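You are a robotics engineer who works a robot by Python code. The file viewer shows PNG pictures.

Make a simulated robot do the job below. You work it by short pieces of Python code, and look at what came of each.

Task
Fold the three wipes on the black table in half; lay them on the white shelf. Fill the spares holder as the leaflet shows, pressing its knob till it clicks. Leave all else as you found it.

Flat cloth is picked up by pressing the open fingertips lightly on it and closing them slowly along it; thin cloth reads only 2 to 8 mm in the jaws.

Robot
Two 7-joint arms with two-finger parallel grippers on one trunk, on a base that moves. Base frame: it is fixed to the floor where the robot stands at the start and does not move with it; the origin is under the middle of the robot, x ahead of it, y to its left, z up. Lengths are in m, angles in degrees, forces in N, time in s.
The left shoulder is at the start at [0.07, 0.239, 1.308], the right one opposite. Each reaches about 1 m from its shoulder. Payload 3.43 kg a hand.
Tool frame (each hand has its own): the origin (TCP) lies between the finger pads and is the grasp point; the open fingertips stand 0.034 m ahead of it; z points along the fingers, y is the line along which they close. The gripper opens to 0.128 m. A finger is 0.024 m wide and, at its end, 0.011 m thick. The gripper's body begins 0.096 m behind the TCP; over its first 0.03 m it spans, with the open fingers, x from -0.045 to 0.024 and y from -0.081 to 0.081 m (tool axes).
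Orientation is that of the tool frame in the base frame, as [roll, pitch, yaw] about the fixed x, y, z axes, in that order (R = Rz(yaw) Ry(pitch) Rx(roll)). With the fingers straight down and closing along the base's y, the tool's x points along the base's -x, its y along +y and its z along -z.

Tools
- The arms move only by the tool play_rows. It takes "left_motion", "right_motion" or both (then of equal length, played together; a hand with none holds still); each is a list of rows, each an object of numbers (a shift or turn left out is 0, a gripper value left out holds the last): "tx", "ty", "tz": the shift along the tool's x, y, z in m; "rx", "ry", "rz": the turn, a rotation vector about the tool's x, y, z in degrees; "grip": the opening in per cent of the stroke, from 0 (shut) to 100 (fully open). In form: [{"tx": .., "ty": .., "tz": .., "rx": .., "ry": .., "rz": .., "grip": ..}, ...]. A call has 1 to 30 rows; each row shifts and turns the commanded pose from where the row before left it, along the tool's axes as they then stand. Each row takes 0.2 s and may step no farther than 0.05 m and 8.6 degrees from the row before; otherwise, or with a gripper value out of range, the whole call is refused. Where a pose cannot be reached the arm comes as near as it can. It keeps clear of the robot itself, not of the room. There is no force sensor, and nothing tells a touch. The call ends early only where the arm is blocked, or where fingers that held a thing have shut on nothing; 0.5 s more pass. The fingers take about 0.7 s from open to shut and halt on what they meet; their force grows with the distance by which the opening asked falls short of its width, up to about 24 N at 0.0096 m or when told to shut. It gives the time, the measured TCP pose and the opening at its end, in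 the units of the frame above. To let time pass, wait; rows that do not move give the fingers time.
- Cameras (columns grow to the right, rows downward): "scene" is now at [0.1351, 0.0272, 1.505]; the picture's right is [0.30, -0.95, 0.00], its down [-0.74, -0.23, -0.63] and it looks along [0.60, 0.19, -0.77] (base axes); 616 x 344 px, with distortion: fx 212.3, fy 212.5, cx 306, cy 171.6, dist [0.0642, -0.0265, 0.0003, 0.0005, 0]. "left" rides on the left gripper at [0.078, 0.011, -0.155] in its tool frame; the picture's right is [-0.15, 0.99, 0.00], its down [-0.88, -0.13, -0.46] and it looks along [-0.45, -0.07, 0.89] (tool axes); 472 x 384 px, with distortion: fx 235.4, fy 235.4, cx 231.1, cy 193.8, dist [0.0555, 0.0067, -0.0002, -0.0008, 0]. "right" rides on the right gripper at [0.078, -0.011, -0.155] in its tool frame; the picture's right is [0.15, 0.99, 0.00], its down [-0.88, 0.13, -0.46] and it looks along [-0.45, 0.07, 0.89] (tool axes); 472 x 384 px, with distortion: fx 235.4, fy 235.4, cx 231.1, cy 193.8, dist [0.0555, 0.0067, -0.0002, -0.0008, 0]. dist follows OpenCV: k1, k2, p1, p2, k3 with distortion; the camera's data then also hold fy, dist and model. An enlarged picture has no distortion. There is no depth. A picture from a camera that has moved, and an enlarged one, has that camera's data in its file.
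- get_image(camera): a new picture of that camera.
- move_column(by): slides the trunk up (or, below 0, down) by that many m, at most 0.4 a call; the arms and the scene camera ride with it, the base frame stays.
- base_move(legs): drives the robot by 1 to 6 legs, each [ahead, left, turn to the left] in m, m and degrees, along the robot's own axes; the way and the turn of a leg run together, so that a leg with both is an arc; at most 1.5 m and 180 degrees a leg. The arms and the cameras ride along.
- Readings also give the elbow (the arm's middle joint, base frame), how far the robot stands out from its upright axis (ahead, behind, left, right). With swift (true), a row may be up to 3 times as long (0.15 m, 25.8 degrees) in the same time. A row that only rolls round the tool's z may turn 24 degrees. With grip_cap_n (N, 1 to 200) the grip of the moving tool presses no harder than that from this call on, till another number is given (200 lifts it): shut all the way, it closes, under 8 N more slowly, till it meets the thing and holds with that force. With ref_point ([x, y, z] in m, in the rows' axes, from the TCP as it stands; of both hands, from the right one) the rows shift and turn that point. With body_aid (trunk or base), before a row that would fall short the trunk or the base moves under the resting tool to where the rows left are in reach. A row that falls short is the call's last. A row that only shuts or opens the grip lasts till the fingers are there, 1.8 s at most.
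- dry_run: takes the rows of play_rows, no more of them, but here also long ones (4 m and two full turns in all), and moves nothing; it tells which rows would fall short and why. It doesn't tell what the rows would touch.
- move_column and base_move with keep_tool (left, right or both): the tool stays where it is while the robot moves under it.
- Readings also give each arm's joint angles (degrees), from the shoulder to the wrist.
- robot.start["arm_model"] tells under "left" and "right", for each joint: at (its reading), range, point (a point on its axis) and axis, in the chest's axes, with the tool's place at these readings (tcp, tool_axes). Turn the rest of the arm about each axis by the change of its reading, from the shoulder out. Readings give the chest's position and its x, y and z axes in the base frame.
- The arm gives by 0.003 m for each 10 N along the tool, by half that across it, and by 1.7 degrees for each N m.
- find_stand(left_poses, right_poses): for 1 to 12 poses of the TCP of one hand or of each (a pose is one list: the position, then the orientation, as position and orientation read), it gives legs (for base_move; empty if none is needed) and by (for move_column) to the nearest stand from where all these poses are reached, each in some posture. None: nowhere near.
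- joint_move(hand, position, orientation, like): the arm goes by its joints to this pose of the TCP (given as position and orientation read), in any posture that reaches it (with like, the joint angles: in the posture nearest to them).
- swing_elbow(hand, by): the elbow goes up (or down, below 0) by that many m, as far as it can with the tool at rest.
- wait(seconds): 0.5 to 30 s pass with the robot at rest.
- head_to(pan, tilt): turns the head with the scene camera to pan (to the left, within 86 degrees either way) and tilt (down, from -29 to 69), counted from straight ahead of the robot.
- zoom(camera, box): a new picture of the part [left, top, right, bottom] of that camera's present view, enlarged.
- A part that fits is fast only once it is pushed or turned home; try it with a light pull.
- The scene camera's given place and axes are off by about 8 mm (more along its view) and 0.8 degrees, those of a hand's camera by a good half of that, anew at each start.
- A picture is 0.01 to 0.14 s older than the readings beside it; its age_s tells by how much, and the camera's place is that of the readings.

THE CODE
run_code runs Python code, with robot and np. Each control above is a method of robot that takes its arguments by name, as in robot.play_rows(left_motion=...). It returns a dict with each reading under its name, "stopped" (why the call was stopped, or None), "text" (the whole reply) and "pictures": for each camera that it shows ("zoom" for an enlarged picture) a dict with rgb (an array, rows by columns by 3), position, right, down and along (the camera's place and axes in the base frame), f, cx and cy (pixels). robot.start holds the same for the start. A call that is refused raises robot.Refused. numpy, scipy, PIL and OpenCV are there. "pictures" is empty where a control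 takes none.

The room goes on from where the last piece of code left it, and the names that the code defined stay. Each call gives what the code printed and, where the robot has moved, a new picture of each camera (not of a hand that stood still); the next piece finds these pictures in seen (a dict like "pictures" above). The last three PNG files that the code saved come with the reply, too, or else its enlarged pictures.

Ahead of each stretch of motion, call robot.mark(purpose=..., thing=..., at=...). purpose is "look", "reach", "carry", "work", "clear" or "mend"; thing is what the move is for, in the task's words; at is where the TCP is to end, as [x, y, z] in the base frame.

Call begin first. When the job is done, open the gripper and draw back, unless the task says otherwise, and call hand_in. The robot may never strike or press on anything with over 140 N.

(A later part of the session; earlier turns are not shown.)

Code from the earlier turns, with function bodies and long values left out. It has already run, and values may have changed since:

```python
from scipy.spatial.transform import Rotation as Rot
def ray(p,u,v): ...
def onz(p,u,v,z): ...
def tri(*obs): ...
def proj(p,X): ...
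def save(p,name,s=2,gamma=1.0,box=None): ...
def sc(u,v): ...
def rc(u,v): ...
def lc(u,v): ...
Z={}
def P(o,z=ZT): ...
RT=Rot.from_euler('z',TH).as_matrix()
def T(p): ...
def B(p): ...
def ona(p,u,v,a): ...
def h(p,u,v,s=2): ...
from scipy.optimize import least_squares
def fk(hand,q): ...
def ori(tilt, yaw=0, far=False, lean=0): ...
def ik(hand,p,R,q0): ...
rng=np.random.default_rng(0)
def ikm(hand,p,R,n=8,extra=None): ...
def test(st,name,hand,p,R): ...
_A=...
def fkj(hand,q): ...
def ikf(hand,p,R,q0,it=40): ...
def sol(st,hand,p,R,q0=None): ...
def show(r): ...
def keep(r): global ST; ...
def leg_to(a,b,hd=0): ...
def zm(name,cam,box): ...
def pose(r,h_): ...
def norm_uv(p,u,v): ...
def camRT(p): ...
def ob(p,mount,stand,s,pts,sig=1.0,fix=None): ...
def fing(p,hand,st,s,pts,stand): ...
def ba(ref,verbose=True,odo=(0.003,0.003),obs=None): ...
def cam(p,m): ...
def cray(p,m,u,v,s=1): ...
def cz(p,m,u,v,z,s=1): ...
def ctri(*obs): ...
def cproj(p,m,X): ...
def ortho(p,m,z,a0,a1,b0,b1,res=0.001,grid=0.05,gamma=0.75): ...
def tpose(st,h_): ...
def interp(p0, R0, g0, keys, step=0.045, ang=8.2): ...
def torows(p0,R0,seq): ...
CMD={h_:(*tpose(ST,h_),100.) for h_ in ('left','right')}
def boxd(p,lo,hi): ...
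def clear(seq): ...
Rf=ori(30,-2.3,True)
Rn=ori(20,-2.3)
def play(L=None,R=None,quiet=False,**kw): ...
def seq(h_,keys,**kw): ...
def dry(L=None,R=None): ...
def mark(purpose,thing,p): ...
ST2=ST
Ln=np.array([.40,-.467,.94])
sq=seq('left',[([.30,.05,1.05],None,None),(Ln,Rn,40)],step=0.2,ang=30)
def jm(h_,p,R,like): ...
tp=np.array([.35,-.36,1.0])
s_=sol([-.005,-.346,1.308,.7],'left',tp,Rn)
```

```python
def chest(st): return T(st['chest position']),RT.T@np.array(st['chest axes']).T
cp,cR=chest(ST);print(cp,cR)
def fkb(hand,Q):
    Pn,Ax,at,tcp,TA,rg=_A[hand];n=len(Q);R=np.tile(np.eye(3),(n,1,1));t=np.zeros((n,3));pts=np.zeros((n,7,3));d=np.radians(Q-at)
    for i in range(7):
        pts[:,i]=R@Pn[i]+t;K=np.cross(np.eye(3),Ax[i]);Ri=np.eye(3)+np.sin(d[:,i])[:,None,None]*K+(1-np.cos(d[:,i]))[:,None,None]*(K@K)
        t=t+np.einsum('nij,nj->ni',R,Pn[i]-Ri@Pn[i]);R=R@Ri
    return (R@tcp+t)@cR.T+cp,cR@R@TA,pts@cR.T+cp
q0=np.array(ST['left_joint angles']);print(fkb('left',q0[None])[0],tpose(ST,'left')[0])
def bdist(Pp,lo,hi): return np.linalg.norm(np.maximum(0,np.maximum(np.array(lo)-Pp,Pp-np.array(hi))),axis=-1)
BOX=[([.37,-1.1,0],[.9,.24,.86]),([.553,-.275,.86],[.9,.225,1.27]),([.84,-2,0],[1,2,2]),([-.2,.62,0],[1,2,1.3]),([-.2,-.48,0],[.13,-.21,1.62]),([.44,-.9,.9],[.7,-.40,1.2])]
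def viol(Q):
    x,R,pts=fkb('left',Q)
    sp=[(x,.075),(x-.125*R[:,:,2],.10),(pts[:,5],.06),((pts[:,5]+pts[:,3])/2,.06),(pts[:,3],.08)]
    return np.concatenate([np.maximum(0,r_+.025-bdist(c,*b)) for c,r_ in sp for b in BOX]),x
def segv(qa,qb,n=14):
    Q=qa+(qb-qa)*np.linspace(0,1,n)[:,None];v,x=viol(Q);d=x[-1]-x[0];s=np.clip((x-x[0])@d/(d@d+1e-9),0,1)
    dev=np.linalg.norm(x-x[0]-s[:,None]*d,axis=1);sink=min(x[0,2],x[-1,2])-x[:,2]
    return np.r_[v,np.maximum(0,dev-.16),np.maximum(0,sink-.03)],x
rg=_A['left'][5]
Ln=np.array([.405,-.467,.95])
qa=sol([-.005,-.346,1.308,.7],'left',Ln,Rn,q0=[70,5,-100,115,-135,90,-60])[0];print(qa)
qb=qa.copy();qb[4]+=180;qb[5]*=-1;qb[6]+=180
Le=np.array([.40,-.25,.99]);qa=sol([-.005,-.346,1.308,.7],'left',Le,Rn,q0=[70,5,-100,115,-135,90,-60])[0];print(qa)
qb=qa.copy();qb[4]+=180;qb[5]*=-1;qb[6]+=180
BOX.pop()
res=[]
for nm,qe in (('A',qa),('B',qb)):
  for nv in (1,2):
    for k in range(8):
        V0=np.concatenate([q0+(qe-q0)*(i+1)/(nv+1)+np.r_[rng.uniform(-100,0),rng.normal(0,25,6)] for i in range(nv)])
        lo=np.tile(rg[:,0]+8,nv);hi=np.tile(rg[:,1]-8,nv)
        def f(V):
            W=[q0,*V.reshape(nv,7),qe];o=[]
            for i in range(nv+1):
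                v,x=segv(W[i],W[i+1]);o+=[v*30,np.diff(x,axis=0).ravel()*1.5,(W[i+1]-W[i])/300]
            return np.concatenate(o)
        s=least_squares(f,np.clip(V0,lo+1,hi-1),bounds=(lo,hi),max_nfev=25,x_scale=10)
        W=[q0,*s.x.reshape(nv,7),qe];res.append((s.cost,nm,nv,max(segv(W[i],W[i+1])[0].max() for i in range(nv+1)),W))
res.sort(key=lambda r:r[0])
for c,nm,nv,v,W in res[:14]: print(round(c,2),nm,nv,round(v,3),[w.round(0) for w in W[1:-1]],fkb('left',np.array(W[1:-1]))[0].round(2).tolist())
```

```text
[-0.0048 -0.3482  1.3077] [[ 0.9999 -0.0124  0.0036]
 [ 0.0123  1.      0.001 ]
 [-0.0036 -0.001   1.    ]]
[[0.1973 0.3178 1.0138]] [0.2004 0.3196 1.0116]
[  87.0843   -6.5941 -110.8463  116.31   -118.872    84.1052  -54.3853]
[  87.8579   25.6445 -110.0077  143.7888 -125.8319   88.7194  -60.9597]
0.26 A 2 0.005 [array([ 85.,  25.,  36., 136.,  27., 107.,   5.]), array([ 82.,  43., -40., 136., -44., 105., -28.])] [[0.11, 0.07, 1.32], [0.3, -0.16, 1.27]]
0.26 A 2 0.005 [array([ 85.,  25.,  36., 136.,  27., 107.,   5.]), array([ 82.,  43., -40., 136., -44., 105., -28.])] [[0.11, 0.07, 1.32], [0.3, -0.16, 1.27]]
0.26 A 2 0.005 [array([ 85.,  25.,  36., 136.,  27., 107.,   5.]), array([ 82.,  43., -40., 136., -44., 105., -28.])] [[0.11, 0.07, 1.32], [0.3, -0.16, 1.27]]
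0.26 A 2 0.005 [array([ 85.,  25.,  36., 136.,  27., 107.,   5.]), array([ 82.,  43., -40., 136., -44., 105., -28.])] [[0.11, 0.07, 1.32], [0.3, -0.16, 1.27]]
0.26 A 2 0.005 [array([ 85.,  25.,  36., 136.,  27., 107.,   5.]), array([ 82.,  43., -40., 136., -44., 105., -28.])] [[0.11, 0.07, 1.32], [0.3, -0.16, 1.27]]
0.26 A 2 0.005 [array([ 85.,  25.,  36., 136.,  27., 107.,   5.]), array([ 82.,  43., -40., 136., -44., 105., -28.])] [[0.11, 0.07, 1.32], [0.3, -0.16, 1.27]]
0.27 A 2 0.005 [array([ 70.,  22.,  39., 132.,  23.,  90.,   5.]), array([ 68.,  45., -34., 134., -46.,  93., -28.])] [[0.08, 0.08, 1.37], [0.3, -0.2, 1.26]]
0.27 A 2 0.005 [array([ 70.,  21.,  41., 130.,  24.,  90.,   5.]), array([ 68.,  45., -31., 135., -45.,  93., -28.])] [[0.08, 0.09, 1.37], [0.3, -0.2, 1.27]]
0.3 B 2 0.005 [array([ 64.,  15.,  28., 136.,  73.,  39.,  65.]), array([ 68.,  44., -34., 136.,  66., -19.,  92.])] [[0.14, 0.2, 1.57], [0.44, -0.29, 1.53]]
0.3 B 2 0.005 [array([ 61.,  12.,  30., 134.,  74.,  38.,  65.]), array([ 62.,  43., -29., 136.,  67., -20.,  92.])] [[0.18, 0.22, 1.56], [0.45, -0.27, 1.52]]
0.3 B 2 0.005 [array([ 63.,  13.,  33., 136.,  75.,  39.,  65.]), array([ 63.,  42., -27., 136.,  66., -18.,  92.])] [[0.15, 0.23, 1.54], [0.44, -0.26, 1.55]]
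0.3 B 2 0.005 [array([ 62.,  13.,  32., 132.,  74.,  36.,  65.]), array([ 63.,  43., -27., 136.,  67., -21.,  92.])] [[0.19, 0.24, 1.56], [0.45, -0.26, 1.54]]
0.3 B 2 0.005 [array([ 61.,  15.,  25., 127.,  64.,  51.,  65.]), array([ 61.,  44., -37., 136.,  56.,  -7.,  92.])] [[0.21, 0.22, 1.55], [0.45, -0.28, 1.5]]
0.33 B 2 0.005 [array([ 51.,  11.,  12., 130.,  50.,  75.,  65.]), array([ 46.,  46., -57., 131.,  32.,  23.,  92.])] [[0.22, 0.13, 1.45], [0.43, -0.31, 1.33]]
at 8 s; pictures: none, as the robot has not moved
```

```python
def segd(Pp,A_,B_):
    d=B_-A_;s=np.clip(np.sum((Pp-A_)*d,-1)/np.sum(d*d,-1),0,1);return np.linalg.norm(Pp-A_-s[:,None]*d,axis=1)
xr,Rr_,ptr=fkb('right',np.array([ST['right_joint angles']]))
def viol(Q):
    x,R,pts=fkb('left',Q)
    sp=[(x+.02*R[:,:,2],.07),(x-.125*R[:,:,2],.09),(x-.16*R[:,:,2]+.078*R[:,:,0],.035),(pts[:,5],.06),((pts[:,5]+pts[:,3])/2,.06),(pts[:,3],.08)]
    o=[np.maximum(0,r_+.025-bdist(c,*b)) for c,r_ in sp for b in BOX]
    o+=[np.maximum(0,r_+.11-segd(c,pts[:,1],pts[:,3])) for c,r_ in sp[:3]]
    o+=[np.maximum(0,r_+.06-segd(c,xr+0*c,ptr[:,5]+0*c)) for c,r_ in sp[:5]]
    return np.concatenate(o),x
Ln=np.array([.405,-.467,.945]);qe=sol([-.005,-.346,1.308,.7],'left',Ln,Rn,q0=[70,5,-100,115,-135,90,-60])[0];print(qe)
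qe2=qe.copy();qe2[4]+=180;qe2[5]*=-1;qe2[6]+=180
res=[]
for nm,qq in (('A',qe),('B',qe2)):
  for nv in (1,2):
    for k in range(6):
        V0=np.concatenate([q0+(qq-q0)*(i+1)/(nv+1)+np.r_[rng.uniform(-70,10),rng.normal(0,20,6)] for i in range(nv)])
        lo=np.tile(rg[:,0]+8,nv);hi=np.tile(rg[:,1]-8,nv)
        def f(V):
            W=[q0,*V.reshape(nv,7),qq];o=[]
            for i in range(nv+1):
                v,x=segv(W[i],W[i+1]);o+=[v*30,np.diff(x,axis=0).ravel()*1.5,(W[i+1]-W[i])/300]
            return np.concatenate(o)
        s=least_squares(f,np.clip(V0,lo+1,hi-1),bounds=(lo,hi),max_nfev=30,x_scale=10)
        W=[q0,*s.x.reshape(nv,7),qq];res.append((s.cost,nm,nv,max(segv(W[i],W[i+1])[0].max() for i in range(nv+1)),W))
res.sort(key=lambda r:r[0])
for c,nm,nv,v,W in res: print(round(c,2),nm,nv,round(v,3),[w.round(0).tolist() for w in W[1:-1]],fkb('left',np.array(W[1:-1]))[0].round(2).tolist())
```

```text
[  86.3569   -6.549  -111.0838  116.0229 -119.5457   84.2158  -54.5289]
1.71 A 2 0.031 [[32.0, 11.0, 66.0, 105.0, 13.0, 91.0, 7.0], [-35.0, 26.0, 42.0, 136.0, -40.0, 102.0, -24.0]] [[0.17, 0.21, 1.27], [0.15, -0.07, 1.1]]
1.77 A 2 0.031 [[45.0, 3.0, 48.0, 116.0, 8.0, 96.0, 7.0], [21.0, -15.0, -10.0, 136.0, -76.0, 107.0, -24.0]] [[0.22, 0.08, 1.33], [0.27, -0.41, 1.23]]
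1.78 A 2 0.031 [[55.0, 6.0, 45.0, 119.0, 6.0, 93.0, 7.0], [21.0, -15.0, -11.0, 136.0, -77.0, 107.0, -24.0]] [[0.2, 0.07, 1.38], [0.27, -0.41, 1.23]]
1.81 A 2 0.031 [[38.0, -1.0, 52.0, 112.0, 12.0, 98.0, 7.0], [3.0, 1.0, -4.0, 136.0, -68.0, 107.0, -24.0]] [[0.22, 0.11, 1.27], [0.24, -0.32, 1.11]]
1.82 B 2 0.031 [[45.0, 6.0, 61.0, 131.0, 155.0, 15.0, 67.0], [-36.0, 30.0, 44.0, 136.0, 146.0, -97.0, 96.0]] [[0.27, 0.37, 1.42], [0.16, -0.07, 1.13]]
1.83 A 2 0.031 [[64.0, 14.0, 25.0, 123.0, 11.0, 90.0, 7.0], [21.0, -15.0, -15.0, 127.0, -82.0, 101.0, -24.0]] [[0.17, 0.04, 1.44], [0.3, -0.45, 1.22]]
1.85 A 2 0.031 [[75.0, 20.0, 49.0, 122.0, 14.0, 84.0, 7.0], [5.0, 1.0, -6.0, 136.0, -70.0, 102.0, -24.0]] [[0.08, 0.12, 1.42], [0.25, -0.34, 1.13]]
2.01 A 1 0.031 [[-42.0, 32.0, 57.0, 118.0, 35.0, 107.0, -8.0]] [[0.04, 0.18, 1.29]]
2.08 B 2 0.031 [[48.0, 5.0, 23.0, 136.0, 5.0, 68.0, 67.0], [23.0, -15.0, -57.0, 114.0, -84.0, 18.0, 96.0]] [[0.16, -0.01, 1.45], [0.32, -0.65, 1.32]]
2.08 B 2 0.031 [[54.0, 8.0, 19.0, 135.0, 9.0, 70.0, 67.0], [24.0, -15.0, -57.0, 114.0, -81.0, 17.0, 96.0]] [[0.15, -0.01, 1.46], [0.32, -0.65, 1.33]]
2.26 B 2 0.031 [[71.0, 21.0, -1.0, 136.0, 77.0, 80.0, 67.0], [42.0, -15.0, -57.0, 136.0, 17.0, -57.0, 96.0]] [[0.2, 0.15, 1.56], [0.31, -0.62, 1.37]]
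2.67 B 2 0.031 [[92.0, 4.0, 42.0, 136.0, 88.0, 3.0, 56.0], [105.0, -15.0, -2.0, 123.0, 80.0, -96.0, 73.0]] [[0.06, 0.21, 1.64], [0.22, -0.42, 1.68]]
2.73 A 1 0.031 [[5.0, 48.0, 50.0, 131.0, 61.0, 96.0, -8.0]] [[0.03, 0.21, 1.41]]
2.73 A 1 0.031 [[6.0, 48.0, 49.0, 131.0, 61.0, 96.0, -8.0]] [[0.03, 0.21, 1.41]]
2.73 A 1 0.031 [[6.0, 48.0, 49.0, 131.0, 61.0, 96.0, -8.0]] [[0.03, 0.21, 1.41]]
3.51 B 2 0.031 [[28.0, -15.0, -1.0, 136.0, 42.0, 72.0, 60.0], [103.0, -15.0, -20.0, 125.0, 42.0, -82.0, 83.0]] [[0.29, 0.02, 1.34], [0.26, -0.5, 1.74]]
5.63 A 1 0.045 [[99.0, 26.0, -8.0, 116.0, 21.0, 107.0, -8.0]] [[0.13, 0.01, 1.53]]
6.19 A 1 0.031 [[53.0, -15.0, 2.0, 125.0, -42.0, 107.0, -8.0]] [[0.27, -0.29, 1.38]]
24.2 B 1 0.092 [[153.0, -8.0, -42.0, 109.0, -156.0, 95.0, 82.0]] [[0.07, -0.53, 1.86]]
24.56 B 1 0.089 [[155.0, -1.0, -50.0, 112.0, -156.0, 93.0, 81.0]] [[0.11, -0.5, 1.87]]
25.8 B 1 0.088 [[-58.0, 47.0, 8.0, 136.0, 38.0, 107.0, 80.0]] [[0.12, 0.1, 1.24]]
45.81 B 1 0.123 [[40.0, -15.0, -15.0, 136.0, -77.0, 72.0, 84.0]] [[0.27, -0.42, 1.43]]
55.46 B 1 0.125 [[125.0, 55.0, -92.0, 136.0, 53.0, 107.0, 78.0]] [[0.13, -0.06, 1.58]]
86.5 B 1 0.15 [[94.0, 32.0, 7.0, 136.0, 155.0, 10.0, 78.0]] [[0.04, -0.01, 1.78]]
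at 8 s; pictures: none, as the robot has not moved
```

```python
def segv(qa,qb,n=16):
    Q=qa+(qb-qa)*np.linspace(0,1,n)[:,None];v,x=viol(Q);d=x[-1]-x[0];s=np.clip((x-x[0])@d/(d@d+1e-9),0,1)
    dev=np.linalg.norm(x-x[0]-s[:,None]*d,axis=1);sink=min(x[0,2],x[-1,2])-x[:,2]
    return np.r_[v,np.maximum(0,dev-.175),np.maximum(0,sink-.035)],x
Ln=np.array([.385,-.467,.985]);qe=sol([-.005,-.346,1.308,.7],'left',Ln,Rn,q0=[70,5,-100,115,-135,90,-60])[0];print(qe)
res=[]
for k in range(14):
    V0=(q0+qe)/2+np.r_[rng.uniform(-70,10),rng.normal(0,20,6)];lo=rg[:,0]+6;hi=rg[:,1]-6
    def f(V):
        W=[q0,V,qe];o=[]
        for i in range(2):
            v,x=segv(W[i],W[i+1]);o+=[v*30,np.diff(x,axis=0).ravel()*1.5,(W[i+1]-W[i])/300]
        return np.concatenate(o)
    s=least_squares(f,np.clip(V0,lo+1,hi-1),bounds=(lo,hi),max_nfev=40,x_scale=10)
    res.append((s.cost,[segv(*w)[0].max().round(3) for w in ((q0,s.x),(s.x,qe))],s.x))
res.sort(key=lambda r:r[0])
for c,v,q in res: print(round(c,2),v,q.round(0),fkb('left',q[None])[0].round(2))
for qa_,qb_ in ((q0,res[0][2]),(res[0][2],qe)):
    Q=qa_+(qb_-qa_)*np.linspace(0,1,7)[:,None];x,R,pts=fkb('left',Q);print(np.c_[x,pts[:,5],pts[:,3]].round(2))
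```

```text
[  92.4227   -8.321  -109.3666  120.1901 -114.0284   84.0056  -50.2068]
0.87 [np.float64(0.003), np.float64(0.017)] [ 94. -17.  12. 112. -69. 109.  -6.] [[ 0.27 -0.33  1.62]]
0.89 [np.float64(0.004), np.float64(0.017)] [ 95.  -8.  10. 109. -50. 109.  -6.] [[ 0.26 -0.27  1.6 ]]
0.89 [np.float64(0.004), np.float64(0.017)] [ 95.  -8.  10. 109. -50. 109.  -6.] [[ 0.26 -0.27  1.6 ]]
0.89 [np.float64(0.004), np.float64(0.017)] [ 95.  -8.  10. 109. -50. 109.  -6.] [[ 0.26 -0.27  1.6 ]]
0.89 [np.float64(0.004), np.float64(0.017)] [ 95.  -8.  10. 109. -50. 109.  -6.] [[ 0.26 -0.27  1.6 ]]
0.93 [np.float64(0.005), np.float64(0.017)] [ 95.  -3.   6. 106. -32. 109.  -6.] [[ 0.24 -0.21  1.58]]
0.93 [np.float64(0.005), np.float64(0.017)] [ 95.  -3.   6. 106. -32. 109.  -6.] [[ 0.24 -0.21  1.58]]
1.33 [np.float64(0.001), np.float64(0.028)] [-60.  18.  54. 112.  -7. 109.  -6.] [[0.04 0.08 1.14]]
1.34 [np.float64(0.001), np.float64(0.028)] [-58.  19.  55. 113.  -4. 108.  -6.] [[0.05 0.09 1.15]]
1.34 [np.float64(0.0), np.float64(0.028)] [-57.  19.  54. 113.  -3. 108.  -6.] [[0.05 0.09 1.15]]
1.36 [np.float64(0.001), np.float64(0.028)] [-51.  21.  52. 112.   2. 108.  -6.] [[0.06 0.1  1.16]]
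1.36 [np.float64(0.0), np.float64(0.028)] [-51.  20.  52. 112.   2. 108.  -6.] [[0.06 0.1  1.16]]
3.78 [np.float64(0.022), np.float64(0.026)] [ 47. -17.   3. 122. -45. 109.  -6.] [[ 0.29 -0.3   1.36]]
3.78 [np.float64(0.022), np.float64(0.026)] [ 47. -17.   3. 122. -45. 109.  -6.] [[ 0.29 -0.3   1.36]]
[[ 0.2   0.32  1.01  0.2   0.32  1.25  0.44  0.09  1.32]
 [ 0.17  0.28  1.12  0.24  0.31  1.34  0.46  0.05  1.33]
 [ 0.15  0.22  1.26  0.3   0.27  1.43  0.47 -0.    1.34]
 [ 0.15  0.12  1.4   0.34  0.2   1.52  0.48 -0.06  1.35]
 [ 0.18 -0.01  1.53  0.37  0.11  1.59  0.48 -0.11  1.36]
 [ 0.22 -0.17  1.6   0.39 -0.01  1.65  0.48 -0.17  1.36]
 [ 0.27 -0.33  1.62  0.38 -0.13  1.68  0.47 -0.22  1.37]]
[[ 0.27 -0.33  1.62  0.38 -0.13  1.68  0.47 -0.22  1.37]
 [ 0.27 -0.44  1.57  0.34 -0.24  1.68  0.47 -0.22  1.37]
 [ 0.27 -0.52  1.48  0.31 -0.35  1.63  0.47 -0.22  1.36]
 [ 0.29 -0.57  1.36  0.29 -0.43  1.55  0.47 -0.22  1.35]
 [ 0.32 -0.58  1.23  0.29 -0.48  1.44  0.47 -0.22  1.34]
 [ 0.35 -0.55  1.1   0.29 -0.5   1.32  0.47 -0.21  1.33]
 [ 0.38 -0.47  0.98  0.3  -0.47  1.21  0.48 -0.2   1.32]]
at 8 s; pictures: none, as the robot has not moved
```

```python
qv=np.array([94,-9,10,107,-50,107,-8.])
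print([segv(*w)[0].max().round(3) for w in ((q0,qv),(qv,qe))])
x,R_,_=fkb('left',qv[None]);Rv=Rot.from_matrix(R_[0]).as_matrix();print(x)
mark('reach','teal wipe',[.42,-.467,.895])
try:
    r=jm('left',x[0],Rv,qv)
    r=jm('left',Ln,Rn,qe)
except robot.Refused as e: print('refused',e)
```

```text
[np.float64(0.005), np.float64(0.017)]
[[ 0.259  -0.2701  1.6047]]
t 13.5 stopped None base [0.2273, -0.2605, 43.2] chest [-0.0043 -0.35    1.3086]
  left [ 0.2586 -0.2693  1.6045] z [-0.592 -0.717 -0.366] y [-0.534  0.69  -0.488] w 0.1279 q [93.8, -5.4, 6.2, 107.8, -48.0, 102.7, -10.4] elb [ 0.48 -0.14  1.37]
  right [ 0.5944 -0.4781  0.9347] z [ 0.497 -0.02  -0.868] y [-0.04  -0.999 -0.   ] w 0.0512 q [54.0, 33.3, -72.1, 118.0, -147.7, 94.1, 76.5] elb [ 0.38 -0.79  1.1 ]
t 18.7 stopped None base [0.2273, -0.2605, 43.2] chest [-0.0043 -0.3511  1.3099]
  left [ 0.384  -0.4667  0.9848] z [ 0.34  -0.017 -0.94 ] y [ 0.04   0.999 -0.003] w 0.1279 q [92.2, -8.1, -109.2, 121.4, -114.6, 84.8, -49.2] elb [ 0.48 -0.2   1.32]
  right [ 0.5944 -0.4788  0.9348] z [ 0.497 -0.018 -0.868] y [-0.039 -0.999 -0.002] w 0.0512 q [54.0, 33.4, -72.3, 118.0, -147.7, 93.9, 76.6] elb [ 0.38 -0.79  1.1 ]
at 19 s; pictures: scene, left
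```

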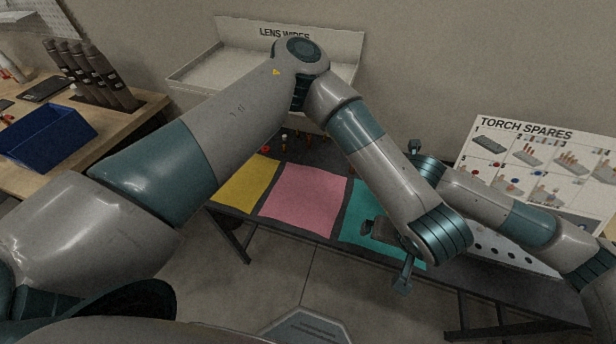

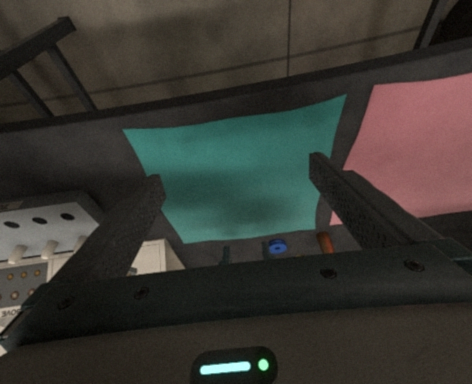

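```python
save(zm('l3a','left',[100,70,380,270]),'a.png',3,0.7)
ST3=ST
```

```text
at 19 s; pictures: a.png
```

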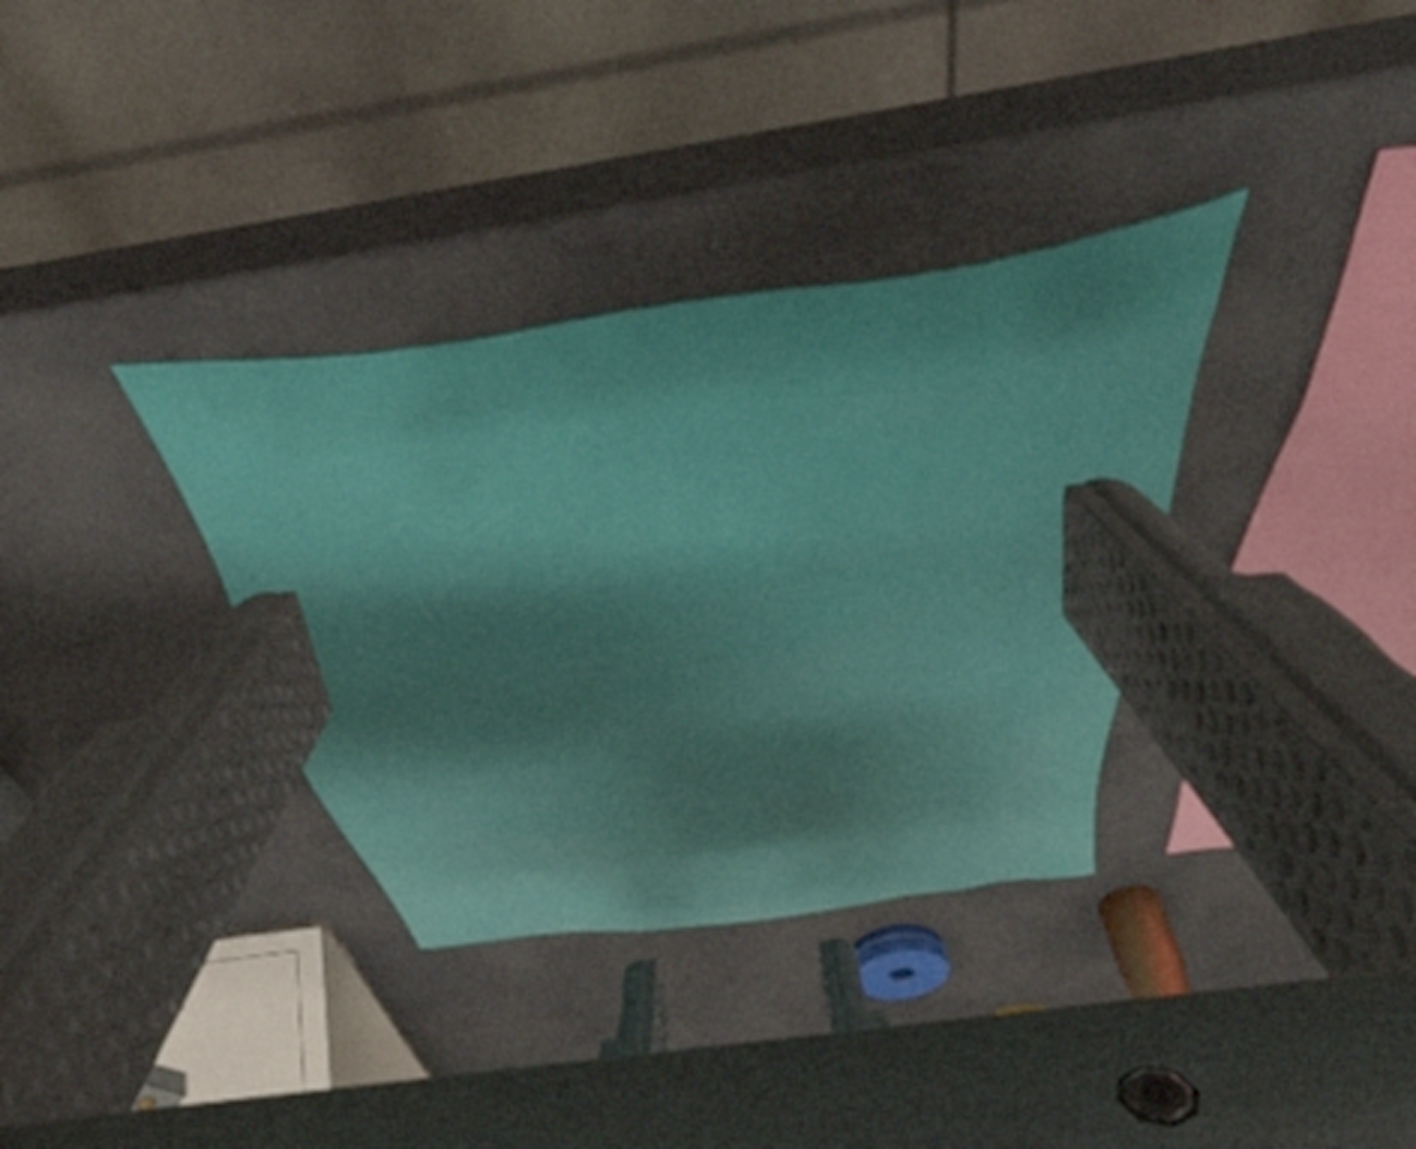

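```python
ob(Z['l3a'],'left',1,3,dict(tNR=(110,366),tNL=(1249,188),tFR=(420,949),tFL=(1096,873),pFR=(1166,854),pNR=(1377,149),blue=(902,973)),0.8)
ba(1,verbose=['tNL','tNR','tFL','tFR'])
def sync(*hs):
    for h_ in hs or ('left','right'): CMD[h_]=(*tpose(ST,h_),CMD[h_][2])
def tcp_for_tip(a,b,z,R):
    # tip centre over (a,b), lowest corner at z
    c=R@[0,0,.034];low=min((R@[x,0,.034])[2] for x in (.012,-.012));return np.array([a-c[0],b-c[1],z-low])
def tipz(h_,st=None):
    p,R=tpose(st or ST,h_);w=(st or ST)[h_+'_width']/2;return [round(min((p+R@[x,s*w,.034])[2] for x in (.012,-.012)),4) for s in (-1,1)]
sync()
gL=tcp_for_tip(.432,-.467,.863,Rn);gR=tcp_for_tip(.618,-.4755,.863,Rf);print(gL,gR)
sL=seq('left',[(gL+[-.008,0,.03],Rn,40,4),(gL,Rn,40,2)]);sR=seq('right',[(gR+[-.003,0,.015],Rf,40,4),(gR,Rf,40,2)])
dry(sL,sR)
mark('reach','teal wipe',gR)
r=play(sL,sR);print(tipz('left'),tipz('right'))
```

```text
rms 0.42 bad []
scene [ 0.0071 -0.0011  0.0009 -0.0113 -0.0046  0.0123] [0.002  0.0018 0.001  0.0022 0.0023 0.0013]
left [-0.0039 -0.0034 -0.0017 -0.0021  0.0032 -0.0023] [0.0006 0.0006 0.0005 0.0024 0.0019 0.0018]
right [ 0.001   0.0009  0.0061 -0.0101  0.0024  0.011 ] [0.0004 0.0004 0.0005 0.0015 0.0012 0.0013]
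{0: array([-0.0008, -0.001 , -0.0002])}
{'cloth': (np.float64(0.8582), np.float64(0.0007)), 'dif': (np.float64(0.8985), np.float64(0.0017)), 'hold': (np.float64(0.8815), np.float64(0.0059)), 'rim': (np.float64(1.1964), np.float64(0.0019)), 'rol': (np.float64(0.8679), np.float64(0.0011)), 'stop': (np.float64(1.2679), np.float64(0.0022))}
tFL [ 0.6432 -0.3512  0.8586] [0.0004 0.0004 0.0008]
tFR [ 0.6354 -0.6009  0.8582] [0.0005 0.0005 0.0008]
tNL [ 0.3908 -0.3408  0.8583] [0.0004 0.0004 0.0008]
tNR [ 0.3835 -0.5904  0.8582] [0.0005 0.0006 0.0008]
[ 0.4204 -0.4665  0.8991] [ 0.601  -0.4748  0.8984]
dry: every row is in reach
left at [ 0.4212 -0.4665  0.8994] err mm [0.8 0.  0.3] deg [ 0.09 -0.1   0.03] w 0.0512 q [85.2, -7.3, -117.3, 112.1, -123.1, 78.8, -54.0] elb [ 0.48 -0.19  1.26]
right at [ 0.601  -0.473   0.8987] err mm [-0.1  1.9  0.3] deg [ 0.25 -0.21  0.05] w 0.0512 q [51.4, 32.3, -73.7, 113.9, -151.4, 89.9, 76.2] elb [ 0.37 -0.79  1.08]
t 21.4 stopped None chest z 1.3099
[np.float64(0.8633), np.float64(0.8634)] [np.float64(0.8634), np.float64(0.8632)]
at 21 s; pictures: scene, right, left
```

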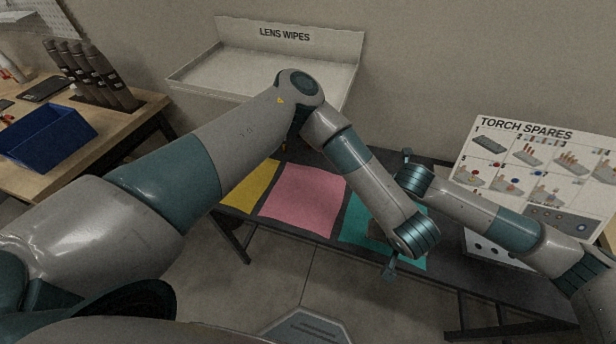

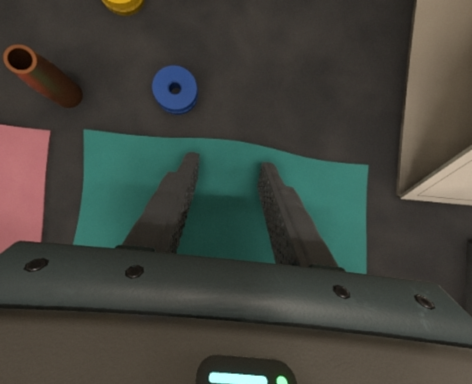

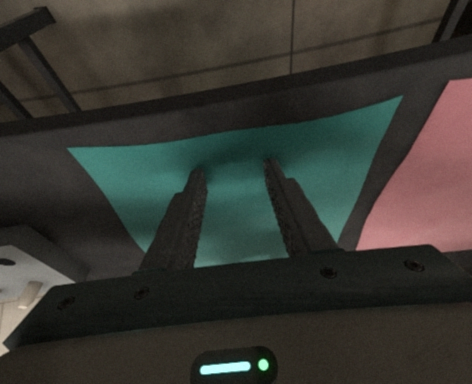

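```python
print(T(ST['chest position']))
sync()
gL=tcp_for_tip(.432,-.467,.856,Rn);gR=tcp_for_tip(.618,-.4755,.856,Rf)
mark('reach','teal wipe',gR)
r=play(seq('left',[(gL,Rn,40,2)]),seq('right',[(gR,Rf,40,2)]));print(tipz('left'),tipz('right'),T(ST['chest position']))
```

```text
[-0.0043 -0.351   1.3099]
left at [ 0.4207 -0.4666  0.8968] err mm [ 0.3 -0.1  4.7] deg [-0.02 -0.4   0.1 ] w 0.0512 q [84.8, -7.4, -117.6, 111.8, -123.8, 78.7, -53.9] elb [ 0.48 -0.19  1.26]
right at [ 0.6007 -0.4733  0.8964] err mm [-0.3  1.6  5. ] deg [-0.18 -0.29 -0.  ] w 0.051 q [51.2, 32.2, -73.9, 113.4, -151.8, 89.7, 75.9] elb [ 0.37 -0.79  1.08]
t 22.2 stopped None chest z 1.3104
[np.float64(0.8607), np.float64(0.8607)] [np.float64(0.8609), np.float64(0.8611)] [-0.0062 -0.3503  1.3104]
at 22 s; pictures: scene
```

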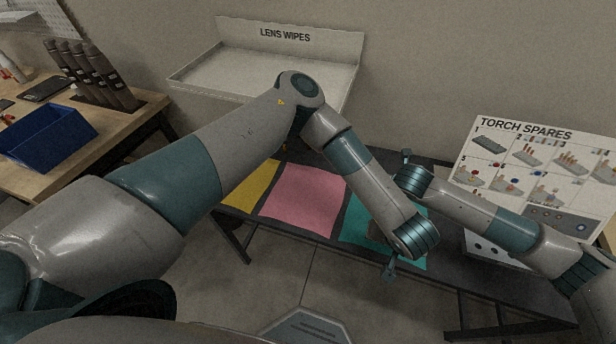

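```python
mark('work','teal wipe',gR+[0,0,.004])
up=np.array([0,0,.002])
r=play(seq('left',[(gL+up,Rn,40,1),(None,None,0,10),(None,None,0,2)]),seq('right',[(gR+up,Rf,40,1),(None,None,0,10),(None,None,0,2)]));print(tipz('left'),tipz('right'),T(ST['chest position']))
```

```text
left at [ 0.4207 -0.4675  0.8968] err mm [ 0.3 -1.   2.7] deg [ 0.1   0.1  -0.17] w 0.0023 q [84.9, -7.3, -117.4, 111.7, -123.3, 78.4, -54.5] elb [ 0.48 -0.19  1.26]
right at [ 0.6007 -0.4753  0.8965] err mm [-0.3 -0.5  3.1] deg [-0.27 -0.19 -0.25] w 0.0075 q [51.2, 32.2, -73.8, 113.6, -151.7, 90.1, 76.1] elb [ 0.37 -0.79  1.08]
t 26.3 stopped None chest z 1.3099
[np.float64(0.8607), np.float64(0.8607)] [np.float64(0.8611), np.float64(0.8611)] [-0.0056 -0.3511  1.3099]
at 26 s; pictures: scene, right, left
```

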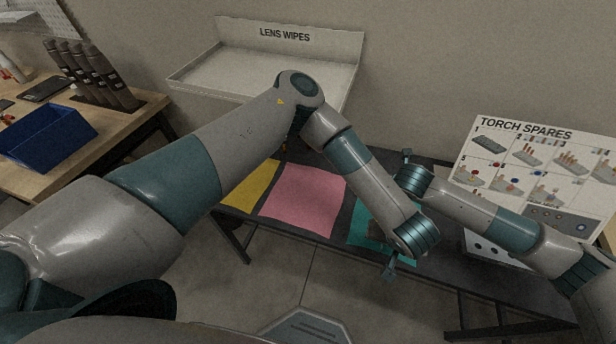

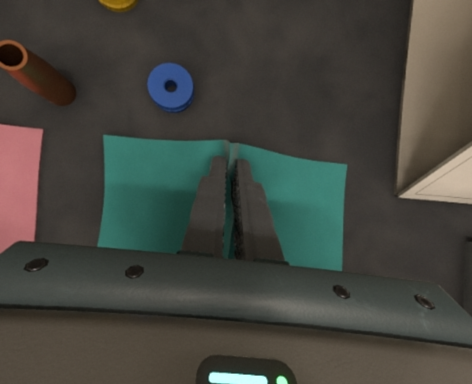

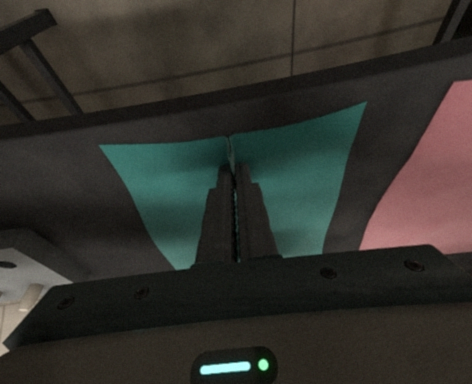

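```python
save(zm('l4','left',[80,70,380,270]),'a.png',2,0.7)
save(zm('r4','right',[80,100,380,270]),'b.png',2,0.7)
print('near',cz(seen['left'],'left',99,145,.858),cz(seen['left'],'left',367,101,.858))
print('far',cz(seen['right'],'right',103,135,.858),cz(seen['right'],'right',347,164,.858))
```

```text
near [ 0.3832 -0.5641  0.858 ] [ 0.3884 -0.3662  0.858 ]
far [ 0.6393 -0.3703  0.858 ] [ 0.6335 -0.5833  0.858 ]
at 26 s; pictures: a.png, b.png
```

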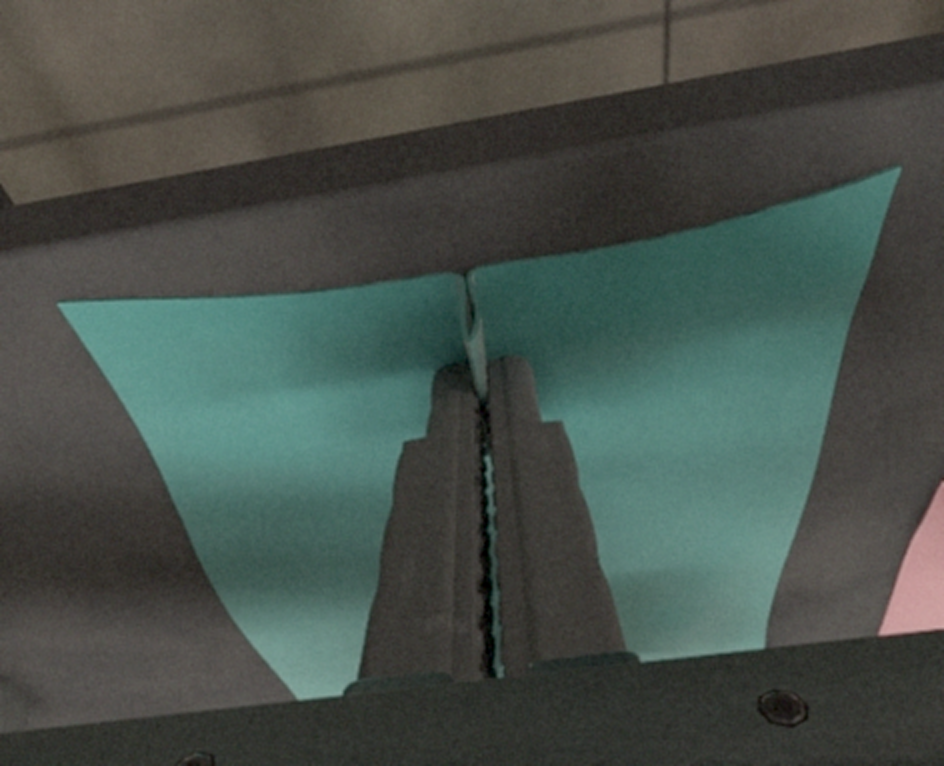

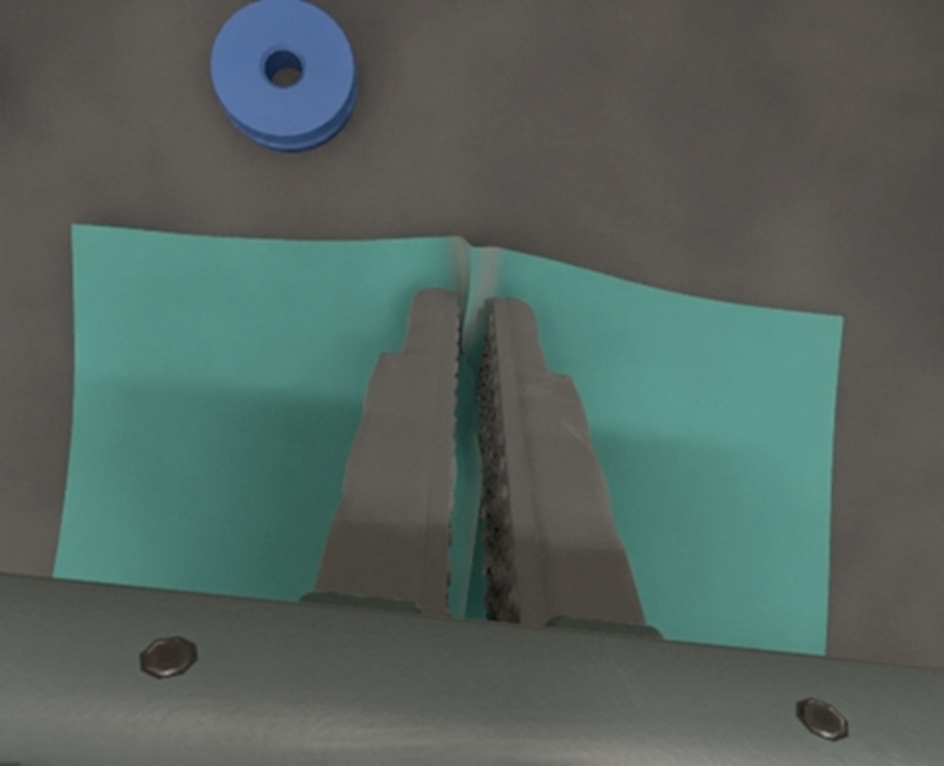

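```python
mark('work','teal wipe',gR+[0,0,.145])
r=keep(robot.move_column(by=0.14));show(r);sync()
P4=dict(left=robot.get_image(camera='left')['pictures']['left'])
```

```text
t 28.7 stopped None base [0.2273, -0.2605, 43.2] chest [-0.0034 -0.3514  1.4481]
  left [ 0.4211 -0.4674  1.0335] z [ 0.339 -0.01  -0.941] y [0.042 0.999 0.005] w 0.0023 q [84.9, -7.5, -117.6, 111.7, -123.1, 78.4, -54.3] elb [ 0.48 -0.19  1.4 ]
  right [ 0.6012 -0.4755  1.0323] z [ 0.498 -0.026 -0.867] y [-0.044 -0.999  0.005] w 0.007 q [51.5, 32.3, -74.3, 113.5, -151.5, 89.9, 76.4] elb [ 0.37 -0.79  1.22]
at 29 s; pictures: scene, right, left
```

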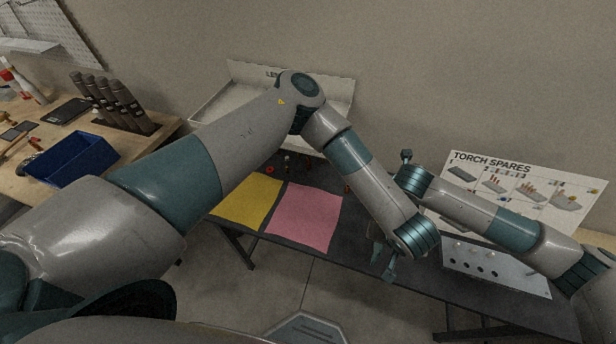

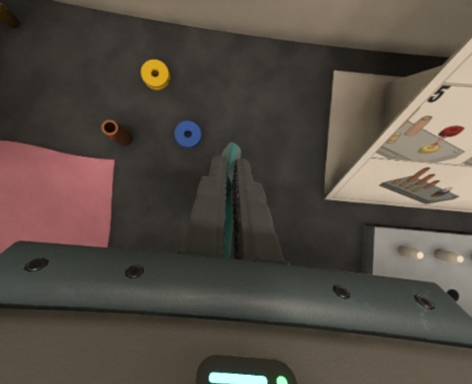

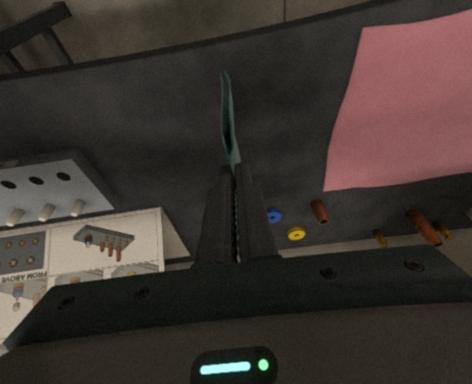

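```python
from scipy.interpolate import PchipInterpolator,CubicSpline
def tipof(p,R): return p+R@[0,0,.034]
def pairpose(a,b,z,yaw,lean,sep,tn,tf):
    # (a,b,z): middle of the line through both tip centres
    u=np.array([np.cos(np.radians(yaw)),np.sin(np.radians(yaw)),0]);Rl=Rot.from_rotvec(u*np.radians(lean)).as_matrix();c=np.array([a,b,z])
    RL=Rl@ori(tn,yaw);RR=Rl@ori(tf,yaw,True)
    oL=Rl@[0,0,.012*np.sin(np.radians(tn))];oR=Rl@[0,0,.012*np.sin(np.radians(tf))]
    return (c-u*sep/2+oL-RL@[0,0,.034],RL),(c+u*sep/2+oR-RR@[0,0,.034],RR)
def pairstate():
    (pl,Rl,_),(pr,Rr,_)=CMD['left'],CMD['right'];l=tipof(pl,Rl);r=tipof(pr,Rr);d=r-l
    tn=np.degrees(np.arcsin(Rl[0,2]));tf=np.degrees(np.arcsin(Rr[0,2]))
    c=(l+r)/2;c[2]-=.006*(np.sin(np.radians(tn))+np.sin(np.radians(tf)))
    return np.r_[c,np.degrees(np.arctan2(d[1],d[0])),np.degrees(np.arctan2(Rl[1,2]+Rr[1,2],-Rl[2,2]-Rr[2,2]))*0,np.hypot(d[0],d[1]),tn,tf,CMD['left'][2]]
def pairseq(W,step=0.04,n=None,ease=True):
    W=np.array(W,float);d=np.r_[0,np.cumsum(np.linalg.norm(np.diff(W[:,:3],axis=0),axis=1)+1e-4)];f=PchipInterpolator(d,W)
    ss=np.linspace(0,d[-1],400);al=np.r_[0,np.cumsum(np.linalg.norm(np.diff(f(ss)[:,:3],axis=0),axis=1)+1e-7)]
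    n=n or int(np.ceil(al[-1]/step))+(1 if ease else 0);w=np.ones(n)
    if ease and n>3: w[0]=w[-1]=.5
    s=np.interp(np.cumsum(w)/w.sum()*al[-1],al,ss);L=[];R=[]
    for v in f(s):
        l,r=pairpose(*v[:8]);L.append((*l,v[8]));R.append((*r,v[8]))
    return L,R
s0=pairstate();print(s0);sep=s0[5];ZS=1.178
def wp(a,b,z,yaw=-.8,lean=0,tn=20,tf=30,g=0): return [a,b,z,yaw,lean,sep,tn,tf,g]
Wc=[s0,wp(.57,-.455,1.16,-2),wp(.66,-.36,1.325,-1.2),wp(.705,-.22,1.335),wp(.71,-.085,1.305)]
cL,cR_=pairseq(Wc);print(len(cL),clear(cL),clear(cR_));dry(cL,cR_)
for lean in (0,15,25):
    Wl=[Wc[-1],wp(.71,-.10,1.275,lean=lean*.2),wp(.71,-.135,1.255,lean=lean*.5),wp(.71,-.21,1.19,lean=lean)]
    lL,lR=pairseq(Wl,0.03);print(lean,len(lL));dry(cL[1::2]+[cL[-1]]+lL,cR_[1::2]+[cR_[-1]]+lR)
```

```text
[ 0.5254 -0.472   0.9971 -2.6828 -0.      0.1857 19.794  29.8562  0.    ]
18 (np.float64(0.155), 'b1', 2) (np.float64(0.095), 'b2', 1)
dry: right hand would fall short: row 17, 18 (row 17: joint 2 at its end (1 is at the shoulder); short by 0.037 m and 0.0 degrees; no clear posture reaches the last pose from here; it does with the base 0.071 m ahead and 0.071 to the left; it does with the tool turned by [28.0, -4.0, 11.0] degrees about the base axes; with body_aid the robot looks for a place from which the rows are in reach)
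0 7
dry: right hand would fall short: row 9, 10, 11, 12 (row 9: joint 2 at its end (1 is at the shoulder); short by 0.057 m and 0.0 degrees; another posture of the arm reaches the last pose; with body_aid the robot looks for a place from which the rows are in reach)
15 7
dry: right hand would fall short: row 9, 10, 11, 12 (row 9: joint 2 at its end (1 is at the shoulder); short by 0.057 m and 0.0 degrees; another posture of the arm reaches the last pose; with body_aid the robot looks for a place from which the rows are in reach)
25 7
dry: right hand would fall short: row 9, 10, 11 (row 9: joint 2 at its end (1 is at the shoulder); short by 0.057 m and 0.0 degrees; another posture of the arm reaches the last pose; with body_aid the robot looks for a place from which the rows are in reach)
at 30 s; pictures: scene
```

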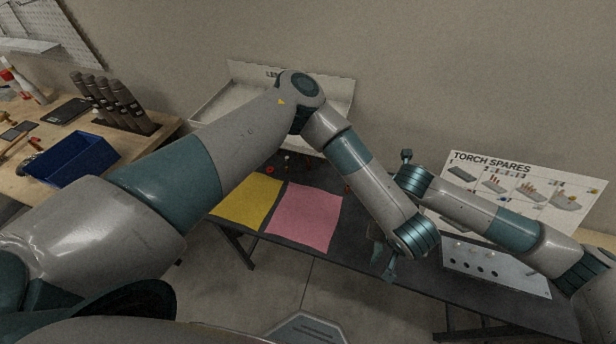

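```python
Wc=[s0,wp(.57,-.455,1.16,-2),wp(.66,-.38,1.31,-1.2),wp(.708,-.275,1.325)]
cL,cR_=pairseq(Wc);dry(cL,cR_)
mark('carry','teal wipe',[.786,-.21,1.22])
r=play(cL,cR_)
if r['stopped'] is None and min(r['left_width'],r['right_width'])>0.001:
    x,y,_=ST['robot x, y, heading'];a0,b0,_=T([x,y,0])
    r=keep(robot.base_move(legs=[leg_to(a0,b0+.19,ST['robot x, y, heading'][2]-42.5)]));show(r);sync();print(pairstate())
```

```text
dry: every row is in reach
left at [ 0.6023 -0.272   1.3618] err mm [-1.2  1.6  0.7] deg [-0.19 -0.1   0.13] w 0.0023 q [111.2, 26.3, -95.7, 109.0, -90.9, 84.1, -98.5] elb [0.43 0.06 1.59]
right at [ 0.783  -0.2762  1.3621] err mm [-0.9 -0.2  1.7] deg [ 0.17 -0.    0.2 ] w 0.007 q [91.1, 0.1, -70.2, 65.2, -124.8, 94.1, 60.0] elb [ 0.49 -0.55  1.47]
t 34.4 stopped None chest z 1.4482
t 36.9 stopped None base [0.0985, -0.1218, 42.9] chest [-0.0021 -0.1545  1.4482]
  left [ 0.6027 -0.08    1.3618] z [ 0.344 -0.008 -0.939] y [ 0.015  1.    -0.003] w 0.0023 q [111.2, 26.3, -95.7, 109.0, -90.9, 84.1, -98.5] elb [0.43 0.25 1.59]
  right [ 0.7839 -0.0853  1.3621] z [ 0.5   -0.005 -0.866] y [-0.016 -1.    -0.003] w 0.007 q [91.1, 0.1, -70.2, 65.2, -124.8, 94.0, 60.0] elb [ 0.49 -0.36  1.47]
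[ 0.7076 -0.0829  1.3262 -1.6029 -0.      0.1866 20.0949 29.9988  0.    ]
at 37 s; pictures: scene, right, left
```

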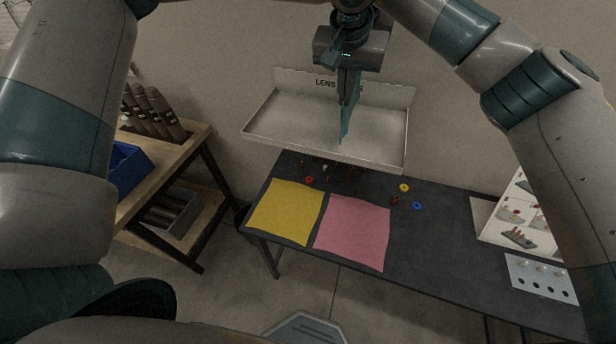

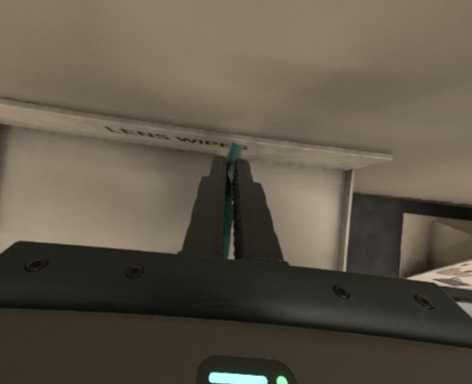

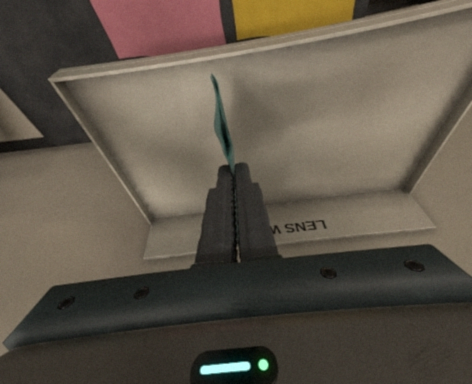

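```python
save(zm('s5','scene',[235,60,425,185]),'a.png',2,0.8)
save(zm('l5','left',[30,30,450,280]),'b.png',3,0.8)
save(zm('r5','right',[170,110,420,280]),'c.png',2,0.8)
```

```text
at 39 s; pictures: a.png, b.png, c.png
```

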